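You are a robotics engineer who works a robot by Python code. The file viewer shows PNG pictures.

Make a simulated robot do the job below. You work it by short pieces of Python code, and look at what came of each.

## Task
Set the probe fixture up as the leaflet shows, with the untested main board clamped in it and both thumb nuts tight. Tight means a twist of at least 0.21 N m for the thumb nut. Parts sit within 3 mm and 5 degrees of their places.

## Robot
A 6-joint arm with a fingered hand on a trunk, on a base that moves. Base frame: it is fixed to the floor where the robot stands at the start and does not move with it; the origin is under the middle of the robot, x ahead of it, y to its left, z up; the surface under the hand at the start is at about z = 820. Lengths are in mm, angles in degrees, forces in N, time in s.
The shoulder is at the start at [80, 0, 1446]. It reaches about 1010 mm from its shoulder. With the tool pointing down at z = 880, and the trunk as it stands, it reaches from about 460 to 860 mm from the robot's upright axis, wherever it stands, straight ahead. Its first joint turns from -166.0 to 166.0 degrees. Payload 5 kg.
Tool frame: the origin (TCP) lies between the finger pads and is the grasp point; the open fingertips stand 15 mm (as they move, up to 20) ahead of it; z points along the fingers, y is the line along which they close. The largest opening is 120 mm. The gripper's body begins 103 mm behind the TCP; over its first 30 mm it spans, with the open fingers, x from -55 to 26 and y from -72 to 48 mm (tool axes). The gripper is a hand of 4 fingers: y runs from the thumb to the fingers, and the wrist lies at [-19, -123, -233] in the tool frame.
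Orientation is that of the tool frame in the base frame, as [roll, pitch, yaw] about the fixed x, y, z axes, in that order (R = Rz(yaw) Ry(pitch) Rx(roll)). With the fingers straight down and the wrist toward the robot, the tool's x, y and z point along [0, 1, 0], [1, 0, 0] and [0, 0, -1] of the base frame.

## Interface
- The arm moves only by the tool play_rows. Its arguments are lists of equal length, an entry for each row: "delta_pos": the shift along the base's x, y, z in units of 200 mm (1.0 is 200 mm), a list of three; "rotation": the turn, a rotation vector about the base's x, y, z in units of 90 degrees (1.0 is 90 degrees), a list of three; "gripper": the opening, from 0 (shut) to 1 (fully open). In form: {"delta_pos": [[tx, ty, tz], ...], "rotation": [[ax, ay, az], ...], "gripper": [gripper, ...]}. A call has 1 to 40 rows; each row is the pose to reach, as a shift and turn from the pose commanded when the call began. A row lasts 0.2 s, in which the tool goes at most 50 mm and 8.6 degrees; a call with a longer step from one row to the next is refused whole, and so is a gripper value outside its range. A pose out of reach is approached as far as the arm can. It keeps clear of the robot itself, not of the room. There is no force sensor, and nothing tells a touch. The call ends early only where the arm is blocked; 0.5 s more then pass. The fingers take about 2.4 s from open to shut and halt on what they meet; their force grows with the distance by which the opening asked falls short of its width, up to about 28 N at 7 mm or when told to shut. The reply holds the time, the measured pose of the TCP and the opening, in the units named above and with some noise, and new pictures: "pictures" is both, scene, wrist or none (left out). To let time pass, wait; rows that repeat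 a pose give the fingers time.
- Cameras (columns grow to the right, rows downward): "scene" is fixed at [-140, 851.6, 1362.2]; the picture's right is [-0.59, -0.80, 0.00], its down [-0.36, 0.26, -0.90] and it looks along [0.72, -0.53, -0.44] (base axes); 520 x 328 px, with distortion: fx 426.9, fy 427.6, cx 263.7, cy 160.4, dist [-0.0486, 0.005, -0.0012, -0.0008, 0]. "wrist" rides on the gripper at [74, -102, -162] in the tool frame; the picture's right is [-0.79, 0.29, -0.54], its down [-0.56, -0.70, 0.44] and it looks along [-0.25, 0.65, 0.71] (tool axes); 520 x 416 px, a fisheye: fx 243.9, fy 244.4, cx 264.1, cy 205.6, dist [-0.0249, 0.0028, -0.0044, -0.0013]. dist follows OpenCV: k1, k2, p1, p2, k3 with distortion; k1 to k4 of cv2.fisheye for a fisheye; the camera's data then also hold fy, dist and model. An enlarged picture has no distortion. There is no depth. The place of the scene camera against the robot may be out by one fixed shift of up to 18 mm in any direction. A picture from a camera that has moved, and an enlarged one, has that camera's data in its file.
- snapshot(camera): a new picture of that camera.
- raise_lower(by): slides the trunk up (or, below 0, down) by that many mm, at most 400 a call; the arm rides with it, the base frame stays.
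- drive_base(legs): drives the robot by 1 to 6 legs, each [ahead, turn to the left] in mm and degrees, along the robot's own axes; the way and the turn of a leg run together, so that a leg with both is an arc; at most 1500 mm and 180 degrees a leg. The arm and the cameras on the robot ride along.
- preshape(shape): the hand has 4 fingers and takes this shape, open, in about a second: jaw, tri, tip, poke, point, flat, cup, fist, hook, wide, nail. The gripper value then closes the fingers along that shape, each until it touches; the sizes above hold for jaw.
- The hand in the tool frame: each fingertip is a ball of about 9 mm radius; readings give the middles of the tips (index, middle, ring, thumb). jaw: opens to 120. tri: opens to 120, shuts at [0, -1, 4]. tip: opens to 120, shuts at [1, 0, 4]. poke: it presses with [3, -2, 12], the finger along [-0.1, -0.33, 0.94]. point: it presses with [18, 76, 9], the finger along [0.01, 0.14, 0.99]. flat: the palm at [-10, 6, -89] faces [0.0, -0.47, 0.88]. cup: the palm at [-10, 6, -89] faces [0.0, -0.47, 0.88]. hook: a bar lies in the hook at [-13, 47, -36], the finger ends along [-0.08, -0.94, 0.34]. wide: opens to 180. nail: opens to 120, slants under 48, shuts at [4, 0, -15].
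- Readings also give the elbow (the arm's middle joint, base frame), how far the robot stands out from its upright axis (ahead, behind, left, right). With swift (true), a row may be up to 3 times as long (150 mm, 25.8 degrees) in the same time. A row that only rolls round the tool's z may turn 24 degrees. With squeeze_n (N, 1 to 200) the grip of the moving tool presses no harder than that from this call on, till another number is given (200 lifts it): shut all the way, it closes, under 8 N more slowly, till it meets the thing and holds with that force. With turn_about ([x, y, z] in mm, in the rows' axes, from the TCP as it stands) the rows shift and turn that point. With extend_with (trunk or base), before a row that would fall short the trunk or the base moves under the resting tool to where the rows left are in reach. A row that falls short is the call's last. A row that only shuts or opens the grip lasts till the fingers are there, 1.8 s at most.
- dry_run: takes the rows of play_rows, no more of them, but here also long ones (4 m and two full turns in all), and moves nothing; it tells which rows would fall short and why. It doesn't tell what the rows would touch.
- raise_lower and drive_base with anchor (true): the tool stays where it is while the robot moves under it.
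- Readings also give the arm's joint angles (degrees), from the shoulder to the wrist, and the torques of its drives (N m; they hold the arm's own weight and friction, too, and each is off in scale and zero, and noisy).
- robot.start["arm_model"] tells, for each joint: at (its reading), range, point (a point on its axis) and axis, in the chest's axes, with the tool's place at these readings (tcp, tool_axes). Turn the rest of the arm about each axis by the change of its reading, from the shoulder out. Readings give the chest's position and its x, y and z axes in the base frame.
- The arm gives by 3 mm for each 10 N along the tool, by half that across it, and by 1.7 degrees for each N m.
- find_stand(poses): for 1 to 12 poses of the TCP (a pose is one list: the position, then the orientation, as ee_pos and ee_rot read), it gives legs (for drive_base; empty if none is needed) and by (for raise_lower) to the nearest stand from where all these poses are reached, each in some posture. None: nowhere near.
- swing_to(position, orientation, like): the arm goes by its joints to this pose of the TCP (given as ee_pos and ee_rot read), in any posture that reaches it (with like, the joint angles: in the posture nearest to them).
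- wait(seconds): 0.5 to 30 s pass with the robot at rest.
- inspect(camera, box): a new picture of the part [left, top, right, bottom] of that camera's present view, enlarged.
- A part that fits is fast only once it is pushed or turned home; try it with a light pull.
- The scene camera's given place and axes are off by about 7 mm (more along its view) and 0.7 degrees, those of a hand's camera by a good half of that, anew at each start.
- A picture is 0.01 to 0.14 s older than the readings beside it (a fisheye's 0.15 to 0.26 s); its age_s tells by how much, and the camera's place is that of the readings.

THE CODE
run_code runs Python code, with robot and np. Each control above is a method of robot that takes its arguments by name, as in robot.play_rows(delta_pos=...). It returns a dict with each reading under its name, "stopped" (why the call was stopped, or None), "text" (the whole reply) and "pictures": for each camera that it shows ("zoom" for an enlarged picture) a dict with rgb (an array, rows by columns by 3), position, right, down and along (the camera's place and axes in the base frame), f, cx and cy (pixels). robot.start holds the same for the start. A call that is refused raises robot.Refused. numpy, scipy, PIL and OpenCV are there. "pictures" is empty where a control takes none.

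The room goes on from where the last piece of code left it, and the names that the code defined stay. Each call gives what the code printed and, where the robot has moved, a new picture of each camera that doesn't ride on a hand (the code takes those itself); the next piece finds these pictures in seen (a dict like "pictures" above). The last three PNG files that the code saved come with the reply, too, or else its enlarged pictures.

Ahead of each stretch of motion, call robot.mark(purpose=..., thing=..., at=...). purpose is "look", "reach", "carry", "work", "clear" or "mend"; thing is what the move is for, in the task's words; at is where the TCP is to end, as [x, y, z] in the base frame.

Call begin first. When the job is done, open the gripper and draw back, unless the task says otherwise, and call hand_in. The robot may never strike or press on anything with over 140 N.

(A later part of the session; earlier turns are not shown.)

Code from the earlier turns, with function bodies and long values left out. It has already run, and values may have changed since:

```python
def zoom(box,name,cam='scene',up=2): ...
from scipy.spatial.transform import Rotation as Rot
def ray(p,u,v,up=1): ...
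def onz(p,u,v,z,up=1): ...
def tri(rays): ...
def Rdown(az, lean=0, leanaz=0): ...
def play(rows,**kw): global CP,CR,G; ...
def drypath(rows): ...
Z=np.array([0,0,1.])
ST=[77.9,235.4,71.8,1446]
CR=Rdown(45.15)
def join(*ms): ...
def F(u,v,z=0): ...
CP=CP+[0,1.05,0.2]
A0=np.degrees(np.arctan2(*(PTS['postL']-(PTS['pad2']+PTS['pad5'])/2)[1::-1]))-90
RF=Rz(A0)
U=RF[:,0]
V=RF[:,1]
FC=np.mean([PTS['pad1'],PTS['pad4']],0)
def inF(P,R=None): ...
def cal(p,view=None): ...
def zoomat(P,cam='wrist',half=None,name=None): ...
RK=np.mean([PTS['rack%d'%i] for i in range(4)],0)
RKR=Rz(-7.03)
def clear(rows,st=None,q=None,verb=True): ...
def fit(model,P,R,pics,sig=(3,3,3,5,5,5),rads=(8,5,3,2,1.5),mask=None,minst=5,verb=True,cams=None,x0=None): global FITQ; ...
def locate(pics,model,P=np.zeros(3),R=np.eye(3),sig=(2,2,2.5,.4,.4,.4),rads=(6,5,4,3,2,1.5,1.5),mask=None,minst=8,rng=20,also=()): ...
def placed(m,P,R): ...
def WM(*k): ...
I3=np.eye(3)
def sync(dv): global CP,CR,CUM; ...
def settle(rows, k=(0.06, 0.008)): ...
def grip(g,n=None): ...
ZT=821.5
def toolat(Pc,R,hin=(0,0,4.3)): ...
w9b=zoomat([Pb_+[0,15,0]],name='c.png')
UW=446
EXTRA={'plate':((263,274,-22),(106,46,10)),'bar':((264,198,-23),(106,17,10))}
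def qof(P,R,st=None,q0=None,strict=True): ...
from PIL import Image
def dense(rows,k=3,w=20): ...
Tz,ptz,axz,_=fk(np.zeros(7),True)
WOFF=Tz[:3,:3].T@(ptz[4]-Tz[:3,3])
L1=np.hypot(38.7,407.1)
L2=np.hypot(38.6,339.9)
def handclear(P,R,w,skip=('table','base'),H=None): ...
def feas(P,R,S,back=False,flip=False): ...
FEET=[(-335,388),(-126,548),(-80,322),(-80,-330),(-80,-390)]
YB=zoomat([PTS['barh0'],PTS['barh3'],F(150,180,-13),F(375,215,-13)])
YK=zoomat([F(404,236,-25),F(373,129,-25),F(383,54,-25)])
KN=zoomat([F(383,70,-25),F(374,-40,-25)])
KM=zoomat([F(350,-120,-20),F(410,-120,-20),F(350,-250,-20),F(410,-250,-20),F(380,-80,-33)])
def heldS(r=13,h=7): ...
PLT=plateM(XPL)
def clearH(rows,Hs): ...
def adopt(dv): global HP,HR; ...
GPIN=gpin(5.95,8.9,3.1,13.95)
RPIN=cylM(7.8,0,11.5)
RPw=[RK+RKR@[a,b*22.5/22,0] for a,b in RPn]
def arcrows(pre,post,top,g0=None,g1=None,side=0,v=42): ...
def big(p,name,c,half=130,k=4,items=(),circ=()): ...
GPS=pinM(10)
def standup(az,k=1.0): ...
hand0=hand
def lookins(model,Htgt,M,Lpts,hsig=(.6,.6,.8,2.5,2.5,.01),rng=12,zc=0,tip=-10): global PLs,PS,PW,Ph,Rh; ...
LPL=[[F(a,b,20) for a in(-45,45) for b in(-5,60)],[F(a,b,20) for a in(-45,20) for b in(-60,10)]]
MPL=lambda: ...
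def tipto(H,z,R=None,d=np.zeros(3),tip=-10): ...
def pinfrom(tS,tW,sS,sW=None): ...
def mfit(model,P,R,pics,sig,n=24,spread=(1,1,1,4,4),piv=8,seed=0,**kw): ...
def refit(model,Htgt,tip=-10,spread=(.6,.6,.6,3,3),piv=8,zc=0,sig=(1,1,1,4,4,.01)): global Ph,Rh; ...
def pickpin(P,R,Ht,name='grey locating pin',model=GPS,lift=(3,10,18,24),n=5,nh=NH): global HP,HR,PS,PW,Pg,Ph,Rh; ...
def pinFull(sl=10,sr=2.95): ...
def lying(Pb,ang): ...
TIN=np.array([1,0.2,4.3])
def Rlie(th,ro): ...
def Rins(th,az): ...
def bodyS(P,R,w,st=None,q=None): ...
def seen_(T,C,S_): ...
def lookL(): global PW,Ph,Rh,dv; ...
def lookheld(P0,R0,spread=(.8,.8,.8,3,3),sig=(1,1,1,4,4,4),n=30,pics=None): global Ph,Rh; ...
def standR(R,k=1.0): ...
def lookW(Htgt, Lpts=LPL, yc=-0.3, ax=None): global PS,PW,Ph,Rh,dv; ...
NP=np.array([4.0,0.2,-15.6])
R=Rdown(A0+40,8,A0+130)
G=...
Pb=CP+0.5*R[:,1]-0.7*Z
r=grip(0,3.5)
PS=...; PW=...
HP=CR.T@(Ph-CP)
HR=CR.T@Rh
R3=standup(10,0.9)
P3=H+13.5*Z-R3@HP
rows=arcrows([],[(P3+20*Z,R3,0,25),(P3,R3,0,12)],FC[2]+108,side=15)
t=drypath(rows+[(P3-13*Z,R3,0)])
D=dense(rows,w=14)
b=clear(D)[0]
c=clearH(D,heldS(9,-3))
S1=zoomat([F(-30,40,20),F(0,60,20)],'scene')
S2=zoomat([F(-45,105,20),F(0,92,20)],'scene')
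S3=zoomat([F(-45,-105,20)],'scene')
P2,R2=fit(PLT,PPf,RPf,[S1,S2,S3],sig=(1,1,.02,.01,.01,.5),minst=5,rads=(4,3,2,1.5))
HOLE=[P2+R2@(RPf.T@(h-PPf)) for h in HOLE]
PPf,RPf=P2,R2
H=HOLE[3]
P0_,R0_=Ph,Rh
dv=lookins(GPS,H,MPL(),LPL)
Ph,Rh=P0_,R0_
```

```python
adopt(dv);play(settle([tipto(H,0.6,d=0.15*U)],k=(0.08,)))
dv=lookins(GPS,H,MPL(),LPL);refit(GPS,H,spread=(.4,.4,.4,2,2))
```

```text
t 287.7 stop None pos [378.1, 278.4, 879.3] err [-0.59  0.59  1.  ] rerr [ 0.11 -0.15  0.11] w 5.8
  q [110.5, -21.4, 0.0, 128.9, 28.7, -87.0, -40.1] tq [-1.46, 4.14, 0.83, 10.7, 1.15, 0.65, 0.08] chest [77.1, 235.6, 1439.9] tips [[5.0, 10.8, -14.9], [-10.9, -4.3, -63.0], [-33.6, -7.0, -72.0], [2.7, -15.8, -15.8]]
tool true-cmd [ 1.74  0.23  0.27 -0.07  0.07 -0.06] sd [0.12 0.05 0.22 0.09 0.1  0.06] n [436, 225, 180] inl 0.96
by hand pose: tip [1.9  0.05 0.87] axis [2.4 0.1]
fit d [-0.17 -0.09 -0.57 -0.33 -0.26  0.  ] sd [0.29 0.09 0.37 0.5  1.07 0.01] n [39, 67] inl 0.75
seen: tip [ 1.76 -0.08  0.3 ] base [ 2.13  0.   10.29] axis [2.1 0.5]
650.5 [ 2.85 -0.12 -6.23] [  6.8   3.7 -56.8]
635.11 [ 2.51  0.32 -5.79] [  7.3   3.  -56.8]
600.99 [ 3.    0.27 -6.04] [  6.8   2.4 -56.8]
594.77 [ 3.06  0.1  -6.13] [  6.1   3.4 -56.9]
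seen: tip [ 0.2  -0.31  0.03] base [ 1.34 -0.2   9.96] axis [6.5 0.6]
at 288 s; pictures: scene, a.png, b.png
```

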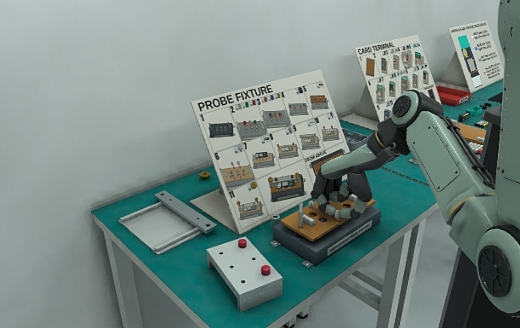

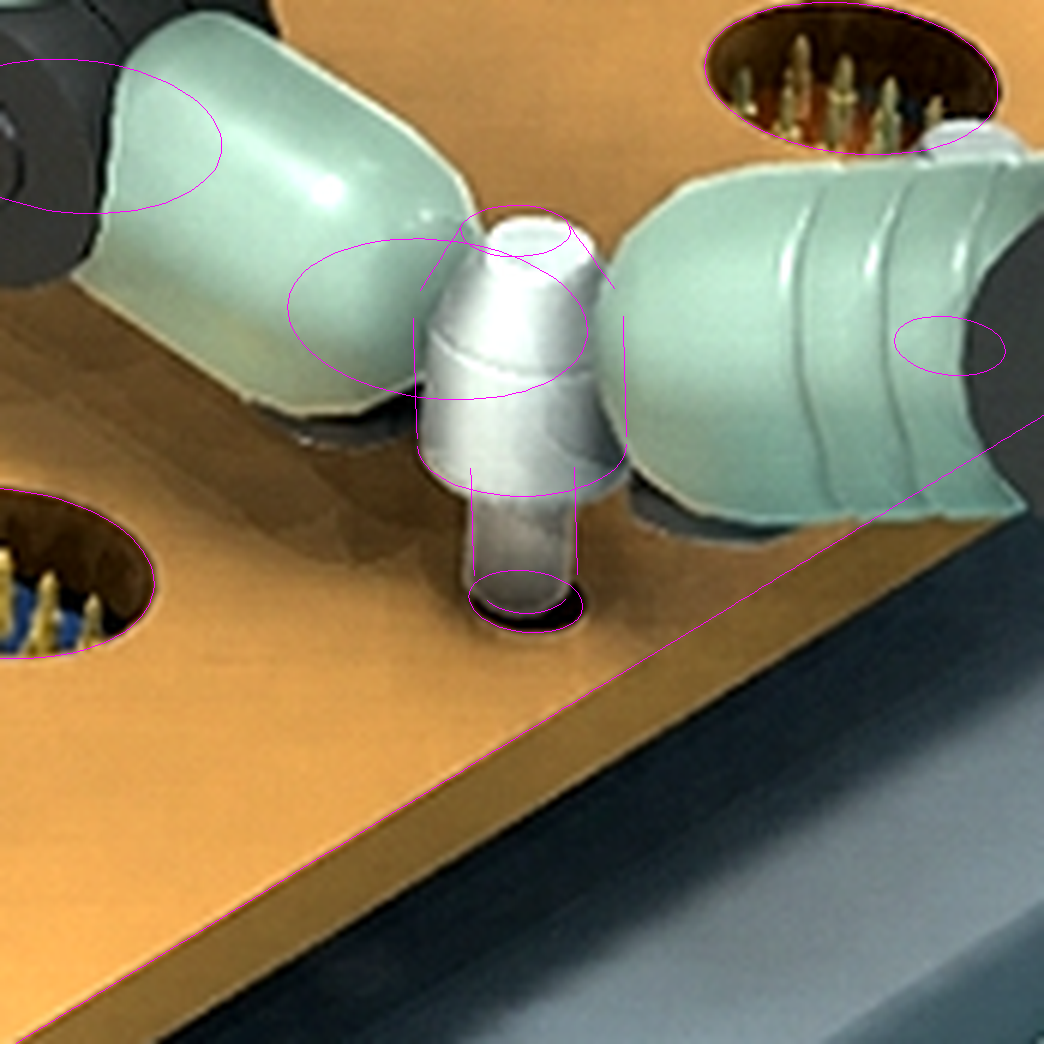

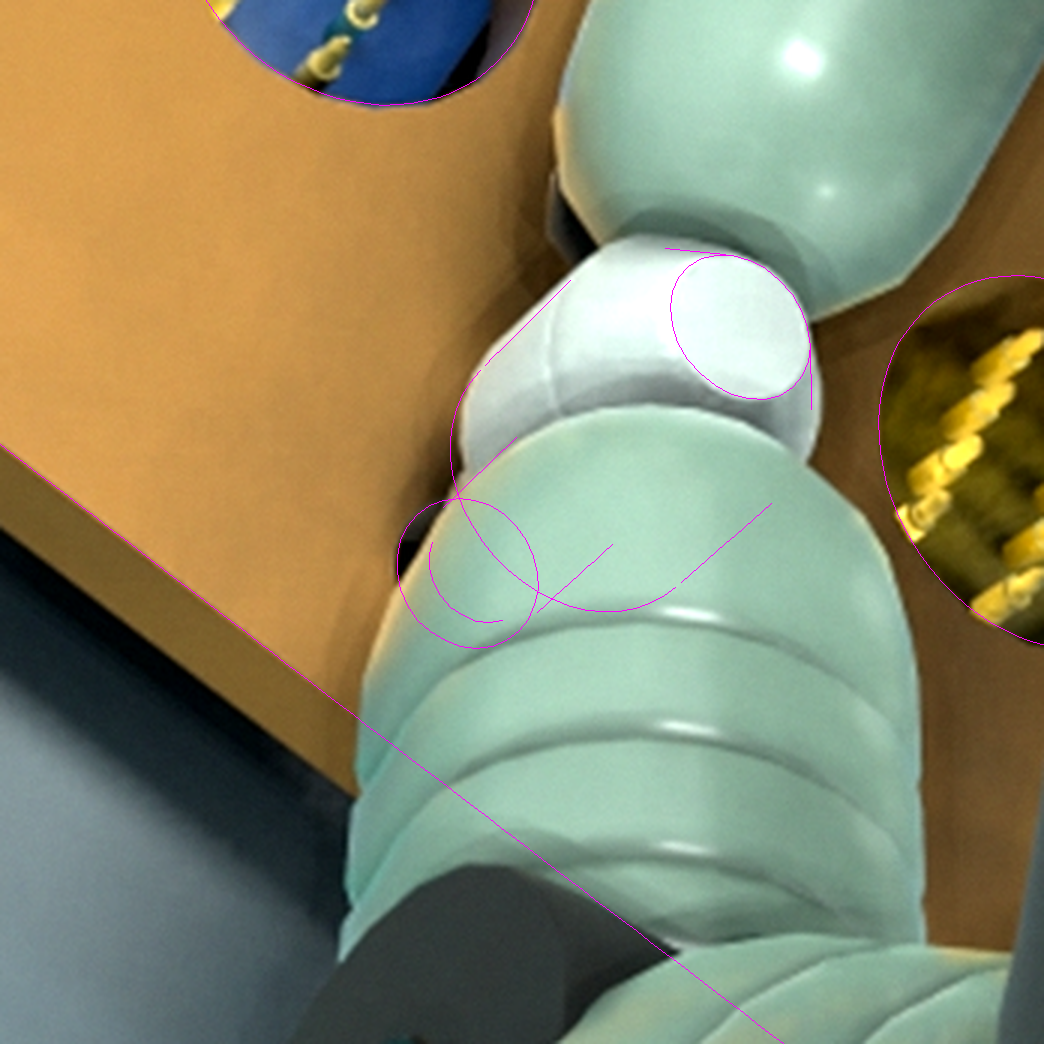

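```python
dv=lookins(GPS,H,MPL(),LPL);print(PW.get('age_s'),PS.get('age_s'))
Ps_,Rs_=fit(GPS,CP+CR@HP,CR@HR,[PS],sig=(.7,.7,.5,1,1,.01),minst=2,rads=(6,5,4,3,2,1.5));print('scene only',(RF.T@(Ps_+Rs_@[0,0,-10]-H)).round(2))
```

```text
tool true-cmd [ 1.74  0.23  0.28 -0.07  0.08 -0.05] sd [0.12 0.05 0.22 0.09 0.1  0.06] n [436, 229, 181] inl 0.96
by hand pose: tip [1.9  0.05 0.88] axis [2.4 0.1]
fit d [-0.19 -0.09 -0.54 -0.34 -0.31  0.  ] sd [0.29 0.09 0.38 0.51 1.09 0.01] n [39, 67] inl 0.75
seen: tip [ 1.75 -0.08  0.34] base [ 2.12  0.   10.33] axis [2.1 0.5]
0.216 0.071
fit d [-0.16  0.46 -0.37  0.06 -0.32  0.  ] sd [0.38 0.41 0.35 0.82 0.82 0.01] n [82] inl 0.93
scene only [0.09 0.48 0.23]
at 288 s; pictures: a.png, b.png
```

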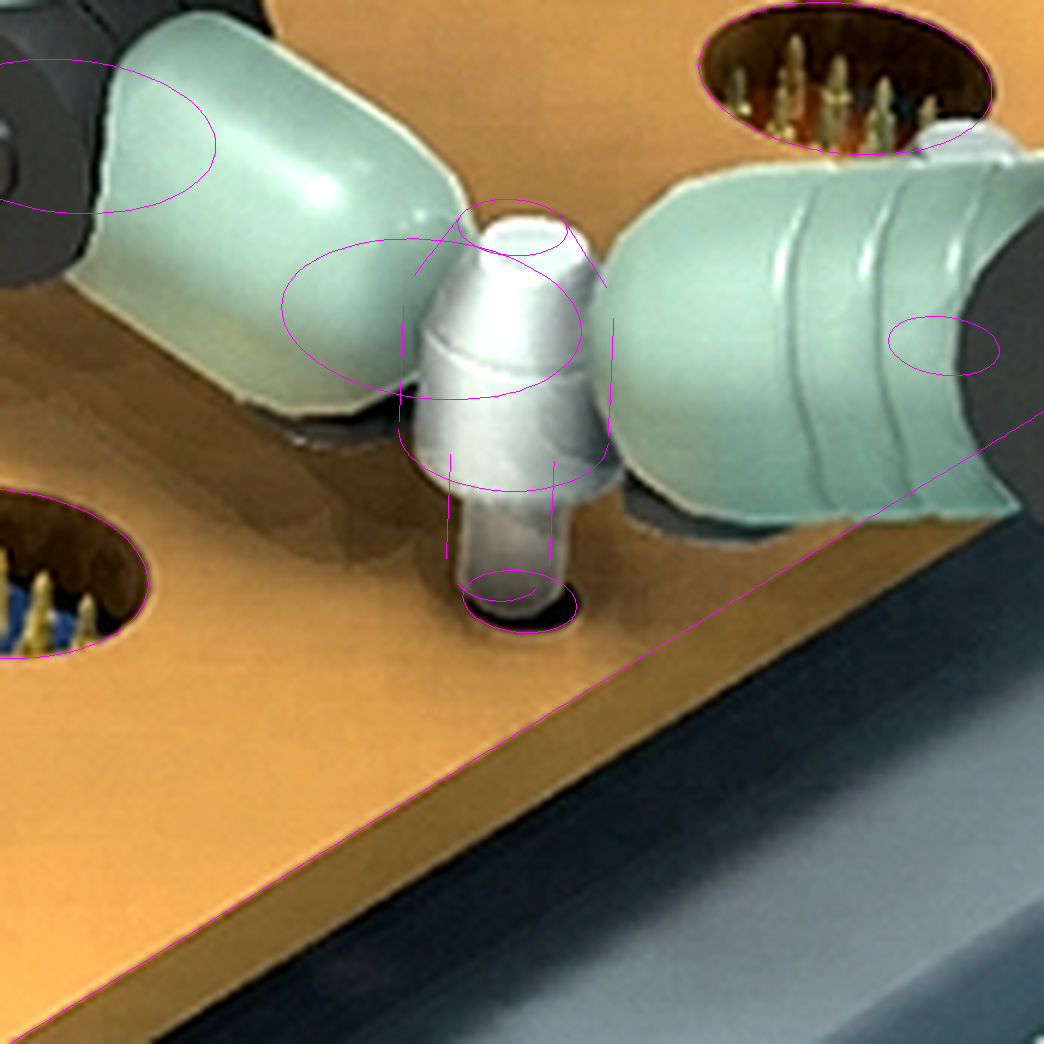

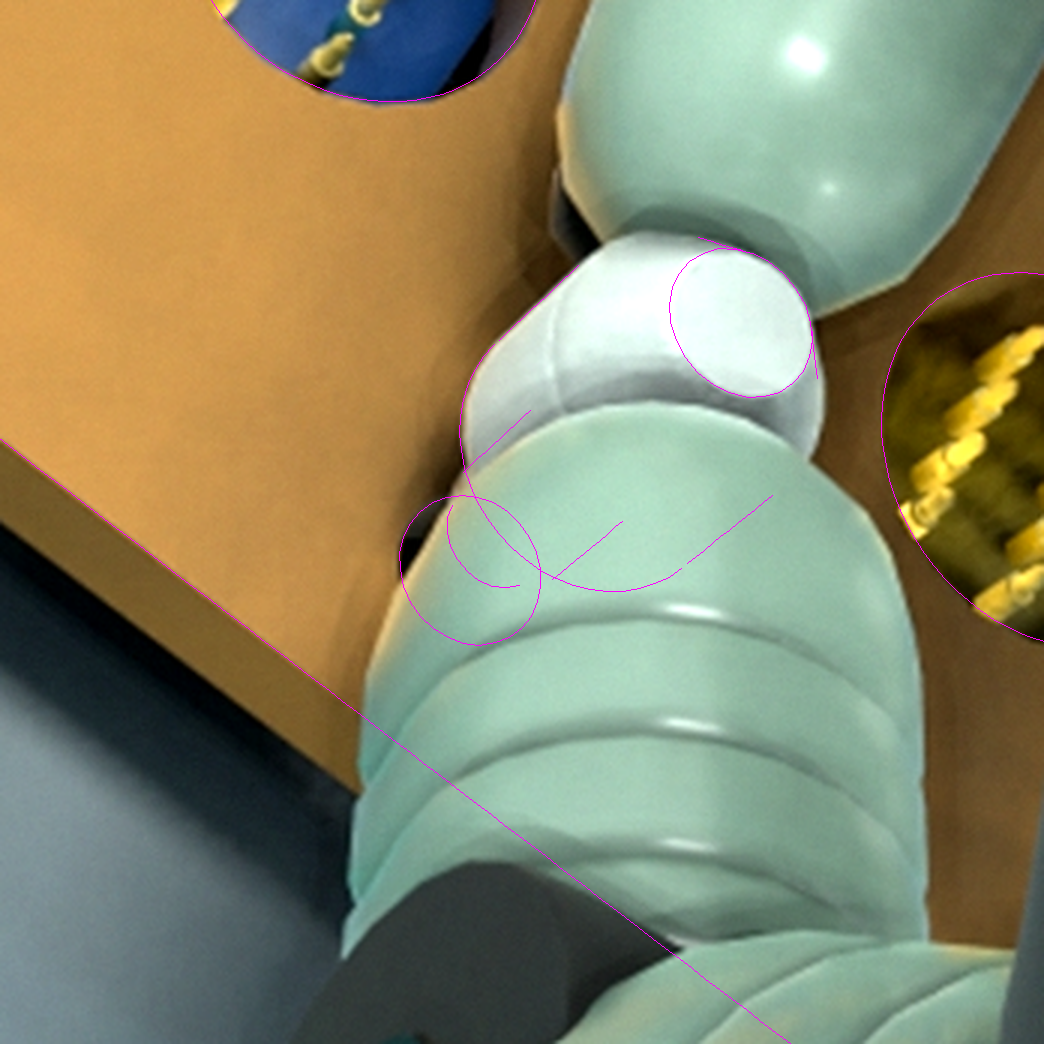

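```python
c0=CP.copy();play(settle([(c0-0.25*U-0.7*Z,CR,0),(c0-0.3*U-2.8*Z,CR,0)]))
dv=lookins(GPIN,H,MPL(),LPL,hsig=(.6,.6,1,2.5,2.5,.01))
```

```text
t 288.6 stop None pos [377.2, 278.6, 876.5] err [-1.2   0.83  1.  ] rerr [ 0.18 -0.02  0.12] w 5.8
  q [110.5, -21.5, 0.0, 128.6, 28.7, -86.7, -40.3] tq [-1.84, 4.02, 0.69, 11.01, 1.09, 0.62, 0.13] chest [77.2, 235.5, 1439.9] tips [[5.0, 10.8, -14.9], [-10.9, -4.3, -63.0], [-33.6, -7.0, -72.0], [2.7, -15.8, -15.8]]
tool true-cmd [ 0.28  0.34  0.26 -0.    0.09 -0.01] sd [0.12 0.05 0.22 0.09 0.11 0.06] n [405, 202, 159] inl 0.97
by hand pose: tip [ 0.16  0.31 -1.93] axis [2.4 0.1]
fit d [-0.19 -0.   -0.4  -0.31 -0.71  0.  ] sd [0.19 0.08 0.2  0.57 0.89 0.01] n [62, 61] inl 0.94
seen: tip [ 0.09  0.26 -2.33] base [0.38 0.34 7.66] axis [1.7 0.4]
at 289 s; pictures: scene, a.png, b.png
```

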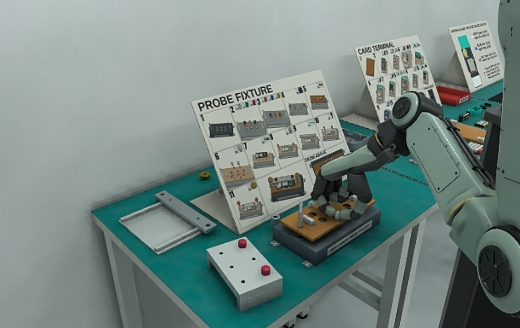

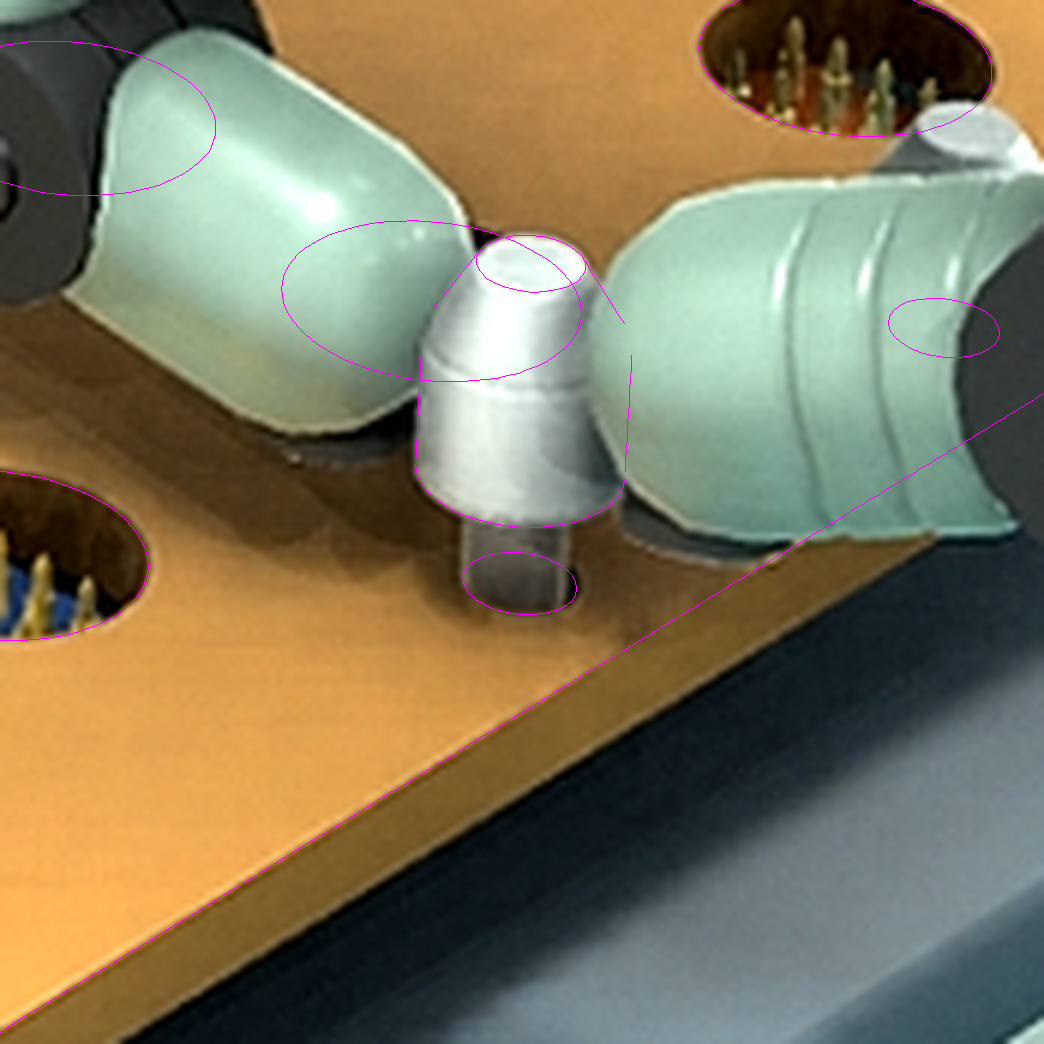

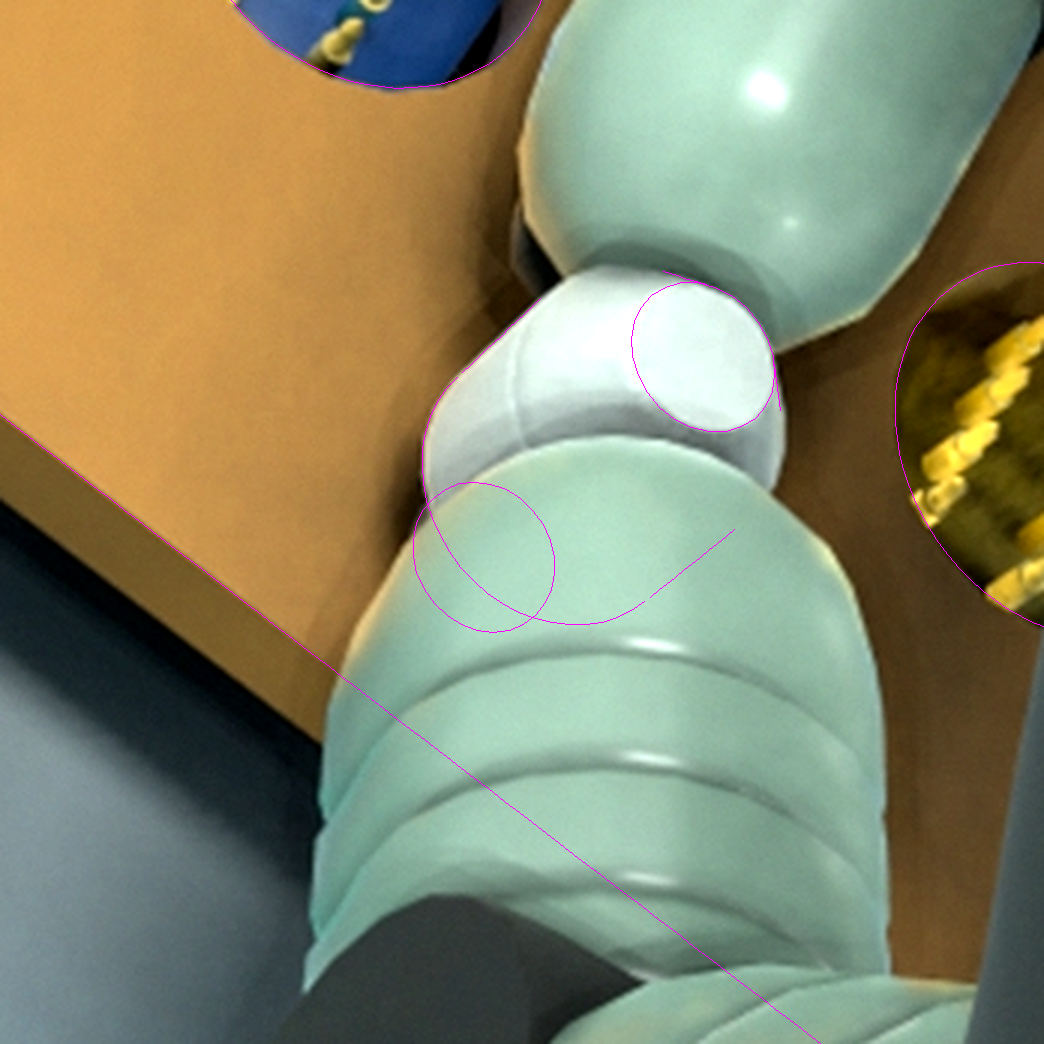

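```python
sync(dv);c0=CP-0.15*(U+V);play([(c0-2.5*Z,CR,0),(c0-4.6*Z,CR,0),(c0-5*Z,CR,0)])
robot.mark(purpose='clear',thing='grey locating pin',at=[float(x) for x in CP+40*Z]);grip(20/120)
EXTRA['pinF3']=((-36.8,19.1,27),(6,6,7))
PS=zoomat([H+6*Z],'scene');big(PS,'a.png',H+6*Z,130,4,[(GPIN,H,I3),(MPL(),np.zeros(3),I3)])
```

```text
t 289.3 stop None pos [377.3, 278.5, 871.7] err [-1.24  0.55  0.94] rerr [ 0.21 -0.21  0.12] w 5.8
  q [110.8, -21.6, 0.0, 128.0, 28.8, -86.2, -40.8] tq [-1.34, 4.1, 0.74, 10.99, 1.11, 0.53, 0.1] chest [77.2, 235.6, 1439.9] tips [[5.0, 10.8, -14.9], [-10.9, -4.3, -63.0], [-33.6, -7.0, -72.0], [2.7, -15.8, -15.8]]
t 290.8 stop None pos [377.3, 278.5, 871.8] err [-1.24  0.55  1.04] rerr [ 0.21 -0.21  0.12] w 20.9
  q [110.8, -21.6, 0.0, 128.0, 28.8, -86.2, -40.8] tq [-1.81, 4.57, 0.75, 10.72, 1.14, 0.53, 0.11] chest [77.2, 235.5, 1439.9] tips [[3.6, 18.9, -14.3], [-11.3, -3.9, -58.0], [-33.1, -7.8, -66.7], [2.8, -19.6, -17.0]]
at 291 s; pictures: scene, a.png
```

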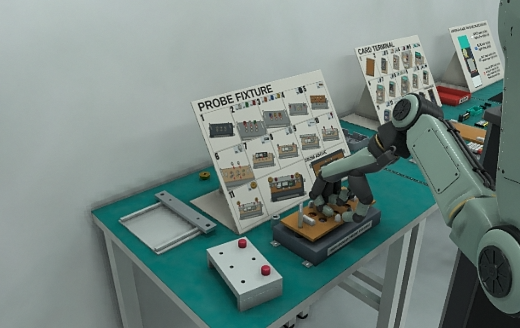

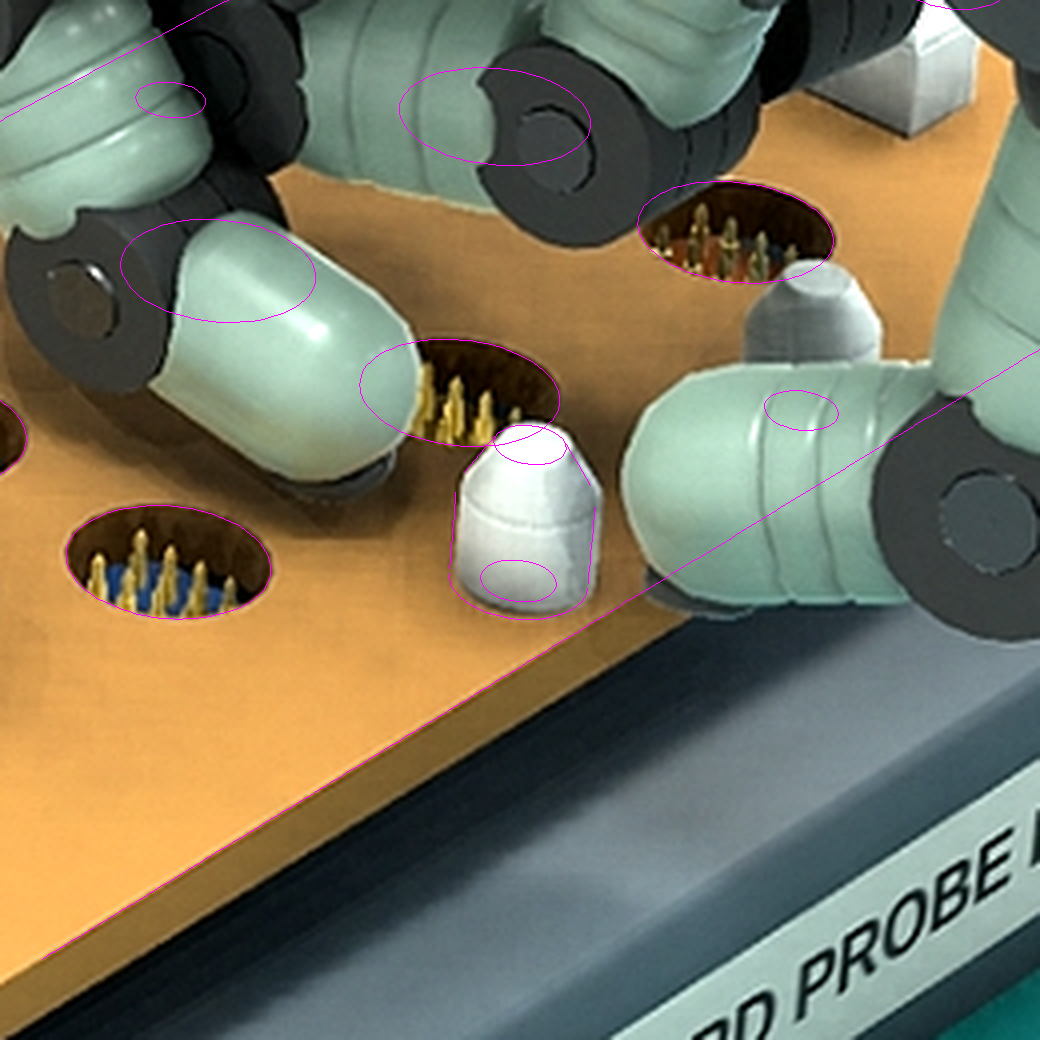

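```python
for n in ['w9b','KM','KN','YK','YB']:
    p=globals()[n];print(n,p['rgb'].shape,round(p['f']),inF(cal(p)['position']))
def sv_(p,name,up=2): im=Image.fromarray(np.asarray(p['rgb']).astype(np.uint8));im.resize((im.width*up,im.height*up),Image.LANCZOS).save(name)
sv_(w9b,'a.png');sv_(KM,'b.png');sv_(YB,'c.png')
```

```text
w9b (520, 520, 3) 1579 uvz [380.47 314.14 284.17]
KM (520, 520, 3) 1454 uvz [386.35 239.77 180.7 ]
KN (520, 520, 3) 1714 uvz [386.35 239.77 180.7 ]
YK (520, 520, 3) 261 uvz [168.22 298.13 174.89]
YB (520, 520, 3) 351 uvz [168.22 298.13 174.89]
at 291 s; pictures: a.png, b.png, c.png
```

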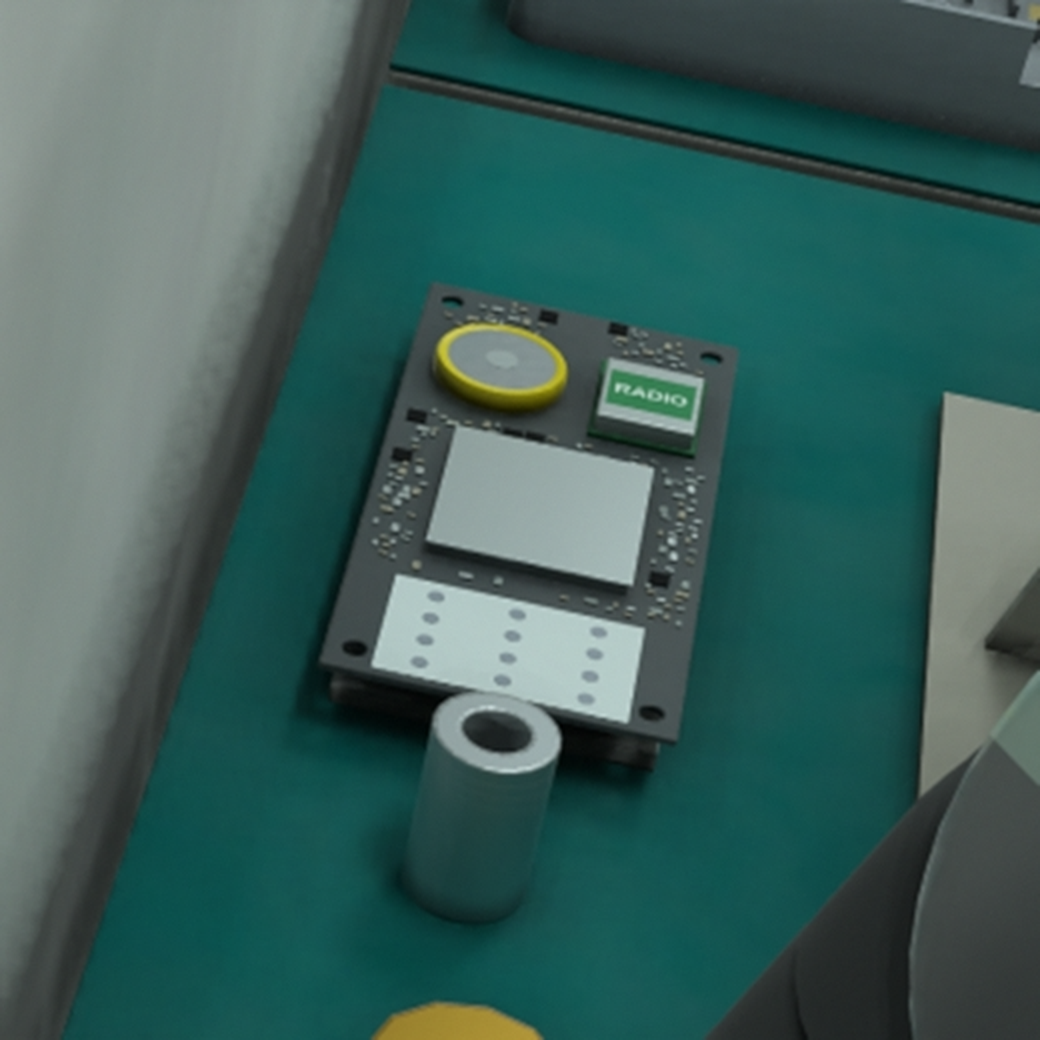

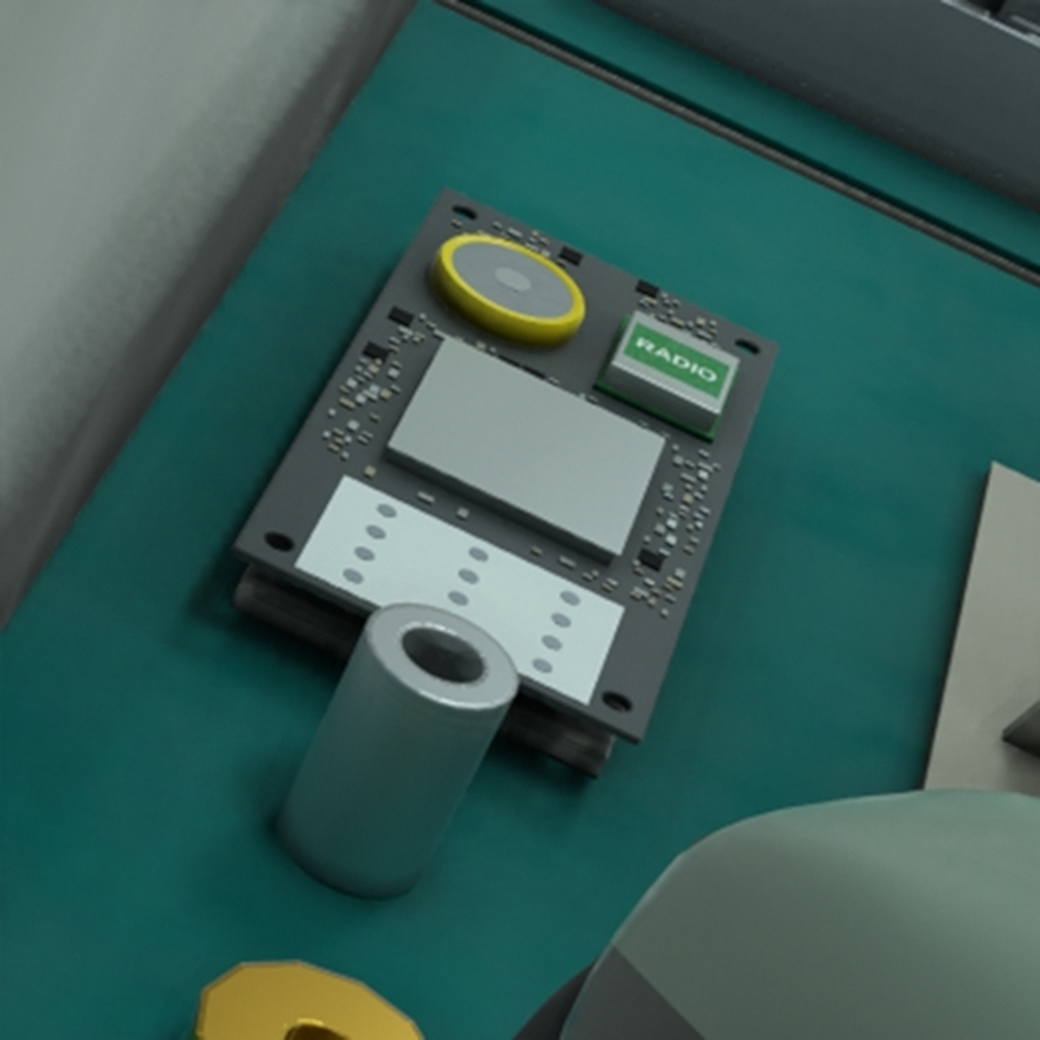

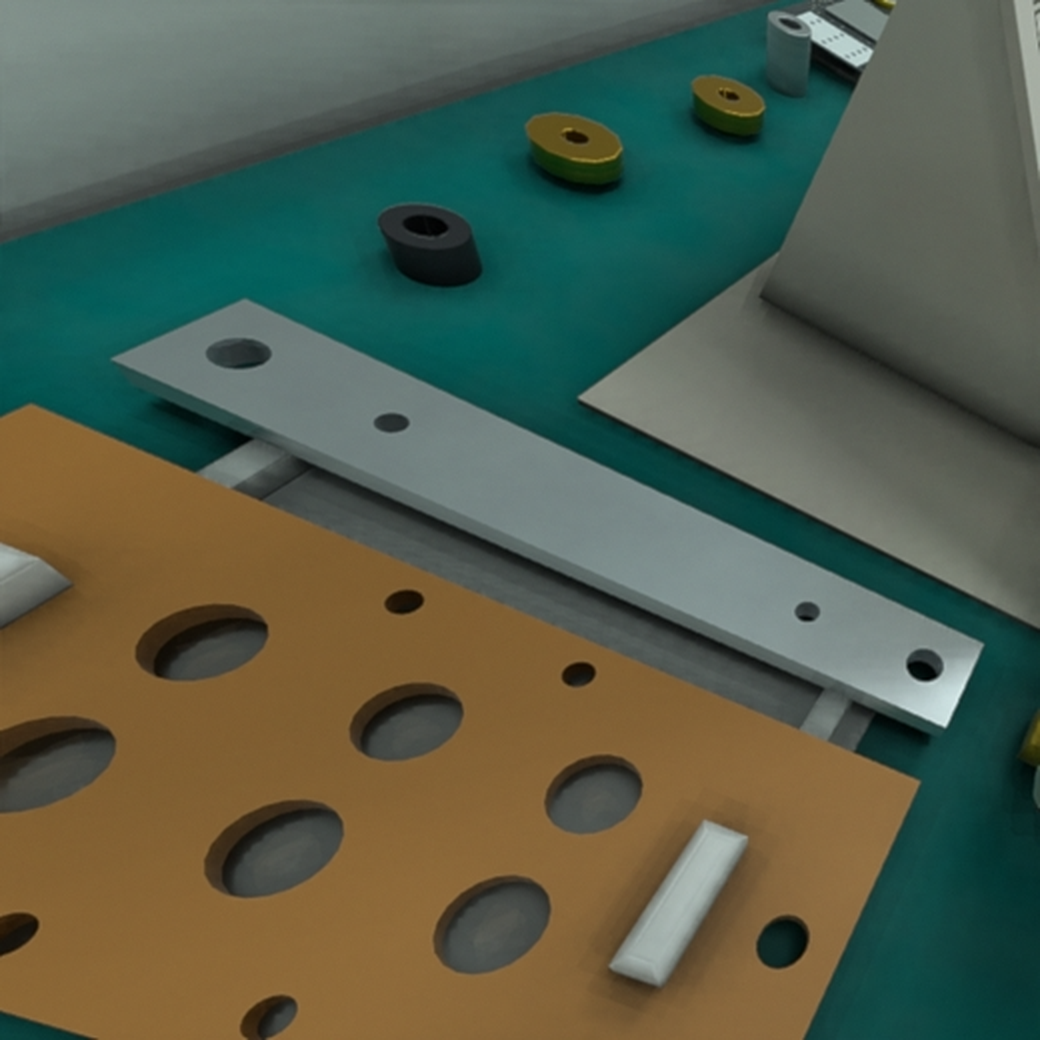

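```python
sv_(KN,'a.png');sv_(YK,'b.png');p=zoom([240,135,327,200],'c.png')
```

```text
at 291 s; pictures: a.png, b.png, c.png
```

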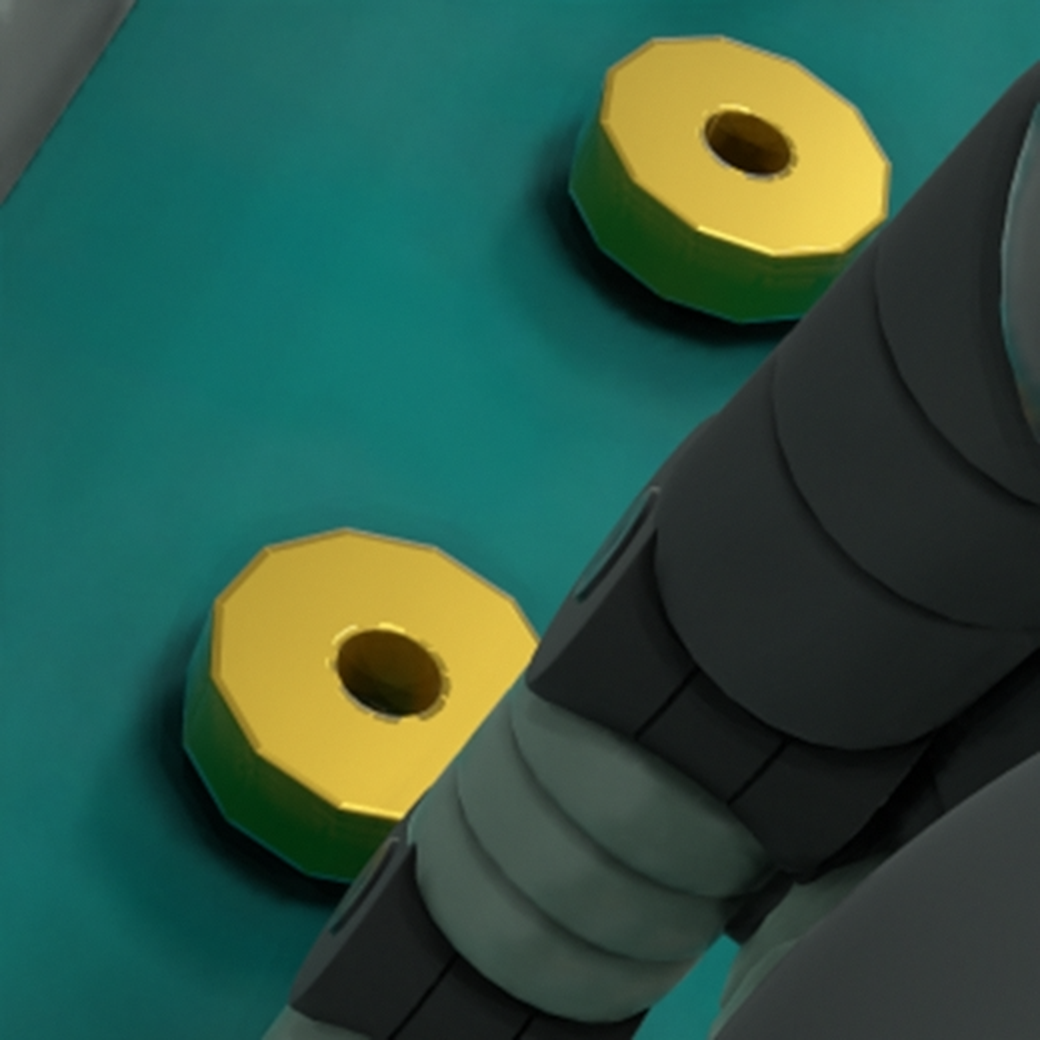

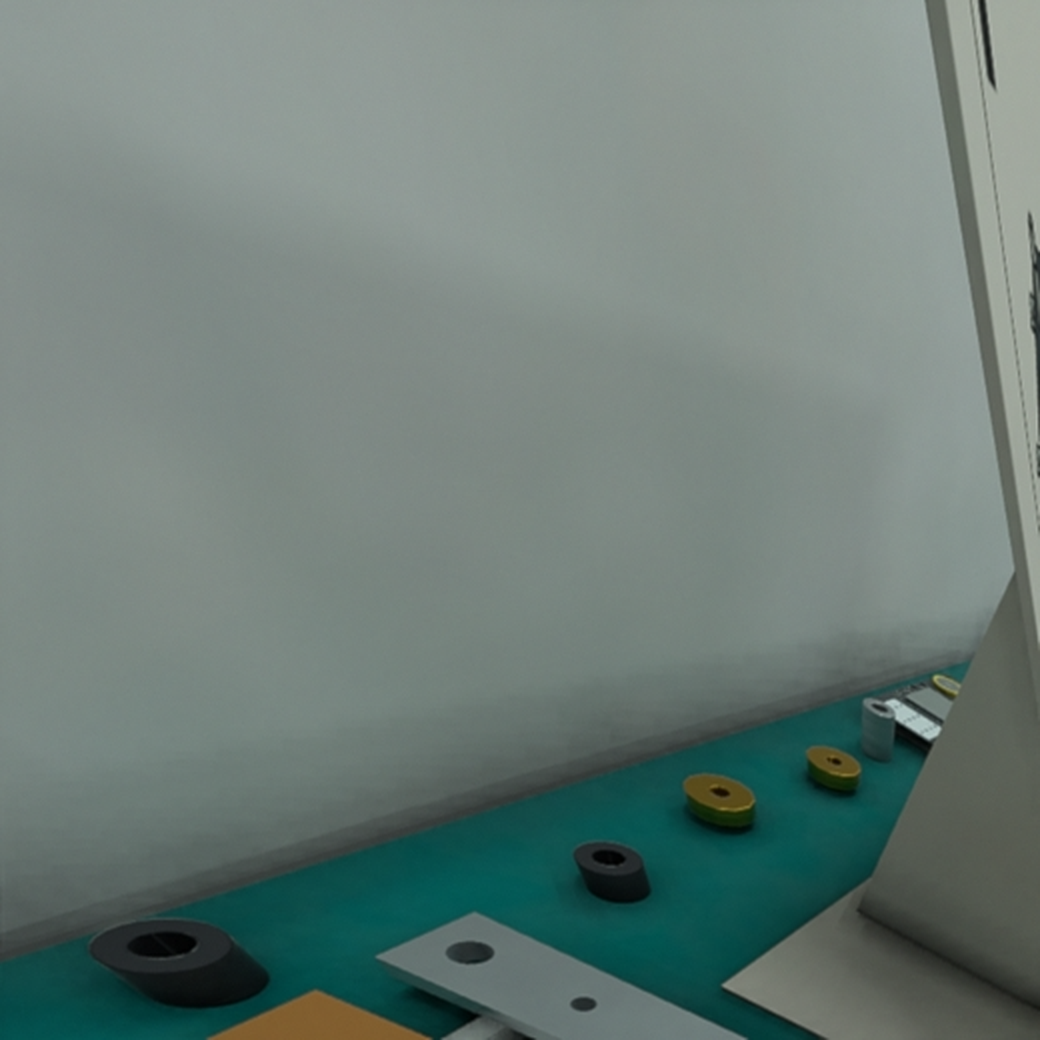

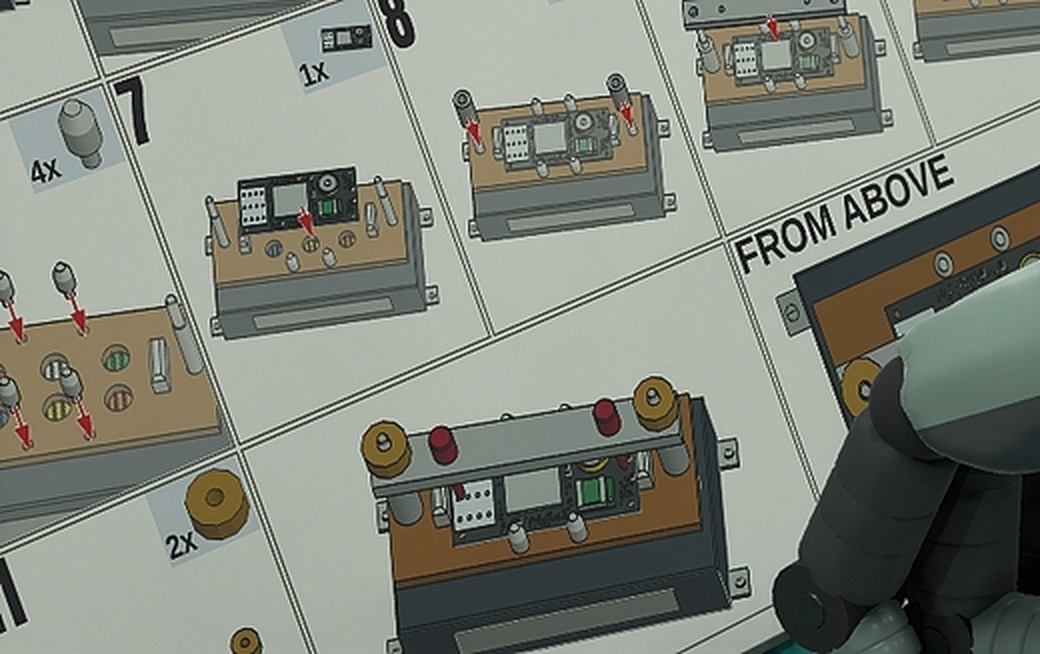

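```python
cs=[tri([ray(cal(w9b),*a,2),ray(cal(KM),*b,2)]) for a,b in (((433,284),(447,189)),((739,349),(778,344)),((677,738),(641,738)),((320,660),(233,547)))]
for P,e in cs: print(inF(P),np.round(e,2))
for zz in (-21,-19):
  for p,pts in ((w9b,((433,284),(739,349),(677,738),(320,660))),(KM,((447,189),(778,344),(641,738),(233,547)))):
    C=np.array([RF.T@(onz(cal(p),*a,FC[2]+zz,2)-FC) for a in pts]);print(zz,C[:,:2].round(1).tolist(),np.linalg.norm(C-np.roll(C,1,0),axis=1).round(1))
print(UW,L1,L2,WOFF,FEET,Tz.round(3))
```

```text
uvz [ 409.18 -225.56   -8.89] [0.32 0.32]
uvz [ 352.51 -223.38   -7.72] [0.73 0.73]
uvz [ 352.21 -110.54  -13.66] [0.34 0.34]
uvz [ 410.92 -115.01  -16.47] [0.35 0.35]
-21 [[410.0, -247.9], [350.5, -247.6], [351.2, -120.9], [411.0, -121.5]] [126.4  59.5 126.7  59.8]
-21 [[411.0, -255.3], [350.9, -256.4], [351.2, -124.0], [411.8, -123.1]] [132.2  60.1 132.4  60.6]
-19 [[409.8, -244.2], [350.7, -243.9], [351.4, -118.0], [410.8, -118.6]] [125.5  59.1 125.9  59.5]
-19 [[410.7, -250.4], [351.2, -251.5], [351.6, -120.4], [411.6, -119.5]] [130.9  59.5 131.1  60. ]
446 408.9353249598279 342.0847409634051 [ -19.38 -123.   -233.01] [(-335, 388), (-126, 548), (-80, 322), (-80, -330), (-80, -390)] [[   -0.       0.8     -0.6     37.96]
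 [    1.       0.      -0.      19.27]
 [    0.      -0.6     -0.8  -1006.97]
 [    0.       0.       0.       1.  ]]
at 291 s; pictures: none, as the robot has not moved
```

```python
hand=hand0
BC=F(381,-184.5,-21.8)
def Rg(az,ln=0,ro=0):
    R=Rdown(A0+az,ln,A0+az+90);return Rot.from_rotvec(np.cross(R[:,1],Z)*np.radians(ro)).as_matrix()@R
for ln in (25,30,33,36,40,45):
    R=Rg(0,ln);P=toolat(BC,R,TIN);Pf=toolat(F(0,-1,30.6),R,TIN)
    print(ln,{k:v for k,v in handclear(P,R,66,skip=()).items() if v<30},'| place',{k:v for k,v in handclear(Pf,R,64,skip=()).items() if v<20})
def cands(u,v,zs,w,azs,lns,ros=(0,),minc=6,skip=('table','base'),hin=TIN):
    out=[]
    for ln in lns:
      for az in azs:
        for ro in ros:
            R=Rg(az,ln,ro);ps=[(toolat(F(u,v,z),R,hin),R) for z in zs];c=min(min(handclear(P,R,w,skip).values()) for P,R in ps)
            low=min(float((hand(w)[:,:3]@R.T+ps[0][0])[i,2]-hand(w)[i,3]-ZT) for i in range(30,len(hand(w))))
            if c>=minc and low>3: out.append(((az,ln,ro,round(c)),ps))
    return out
AZ=range(-180,180,10);LN=range(-48,73,8)
cS2=cands(380,-86,(-8,15),30,AZ,LN,(-6,0,6));cN2=cands(374,-27,(-22,0),40,AZ,LN,(-4,0,4));cN1=cands(383.5,54,(-22,0),40,AZ,LN,(-4,0,4))
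for c in (cS2,cN2,cN1): print(len(c),[l for l,_ in c if l[2]==0])
```

```text
25 {'leaf': -16.3, 'wall': 2.3, 'leafsup': -9.3, 'table': 1.3} | place {'postR': 17.2, 'plateF': 0.4, 'stopR': 19.4, 'pinF0': 2.3, 'pinF1': 5.9, 'pinF2': -0.9, 'pinF3': 5.1}
30 {'leaf': -2.6, 'wall': 2.3, 'leafsup': 3.2, 'table': 1.3} | place {'postR': 12.9, 'plateF': 0.4, 'stopR': 14.2, 'pinF0': 1.5, 'pinF1': 5.9, 'pinF2': -1.9, 'pinF3': 5.1}
33 {'leaf': -1.8, 'wall': 2.3, 'leafsup': 12.2, 'table': 1.2} | place {'postR': 9.1, 'plateF': 0.3, 'stopR': 11.0, 'pinF0': 1.0, 'pinF1': 5.8, 'pinF2': -2.5, 'pinF3': 5.1}
36 {'leaf': -0.8, 'wall': 2.3, 'leafsup': 21.6, 'table': 1.1} | place {'postR': 5.6, 'plateF': 0.3, 'stopR': 7.8, 'pinF0': 0.5, 'pinF1': 5.8, 'pinF2': -3.1, 'pinF3': 5.1}
40 {'leaf': 1.0, 'wall': 2.3, 'leafsup': 28.8, 'table': 1.1} | place {'postR': 2.2, 'plateF': 0.2, 'stopR': 3.6, 'pinF0': -0.1, 'pinF1': 5.7, 'pinF2': -3.9, 'pinF3': 5.1}
45 {'leaf': 3.8, 'wall': 2.3, 'leafsup': 28.9, 'table': 1.0} | place {'postR': 1.1, 'plateF': 0.1, 'stopR': -1.7, 'pinF0': -0.9, 'pinF1': 5.7, 'pinF2': -4.8, 'pinF3': 5.0}
53 [(130, -48, 0, 20), (140, -48, 0, 28), (120, -40, 0, 10), (130, -40, 0, 35), (140, -40, 0, 14), (120, -32, 0, 32), (130, -32, 0, 24), (110, -24, 0, 22), (120, -24, 0, 26), (100, -16, 0, 9), (110, -16, 0, 21), (-60, -8, 0, 8), (100, -8, 0, 12), (-120, 32, 0, 7), (-130, 40, 0, 11), (-140, 48, 0, 6), (-130, 48, 0, 6), (-140, 56, 0, 12)]
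36 [(130, -48, 0, 23), (140, -48, 0, 36), (130, -40, 0, 27), (140, -40, 0, 20), (130, -32, 0, 30), (120, -24, 0, 13), (130, -24, 0, 7), (-50, -16, 0, 7), (110, -16, 0, 7), (-60, -8, 0, 9), (100, -8, 0, 14), (90, 0, 0, 6)]
44 [(130, -48, 0, 10), (140, -48, 0, 17), (120, -40, 0, 9), (130, -40, 0, 15), (140, -40, 0, 10), (110, -32, 0, 10), (120, -32, 0, 20), (130, -32, 0, 21), (100, -24, 0, 10), (110, -24, 0, 32), (120, -24, 0, 23), (100, -16, 0, 19), (110, -16, 0, 18), (90, -8, 0, 12), (100, -8, 0, 8)]
at 291 s; pictures: none, as the robot has not moved
```

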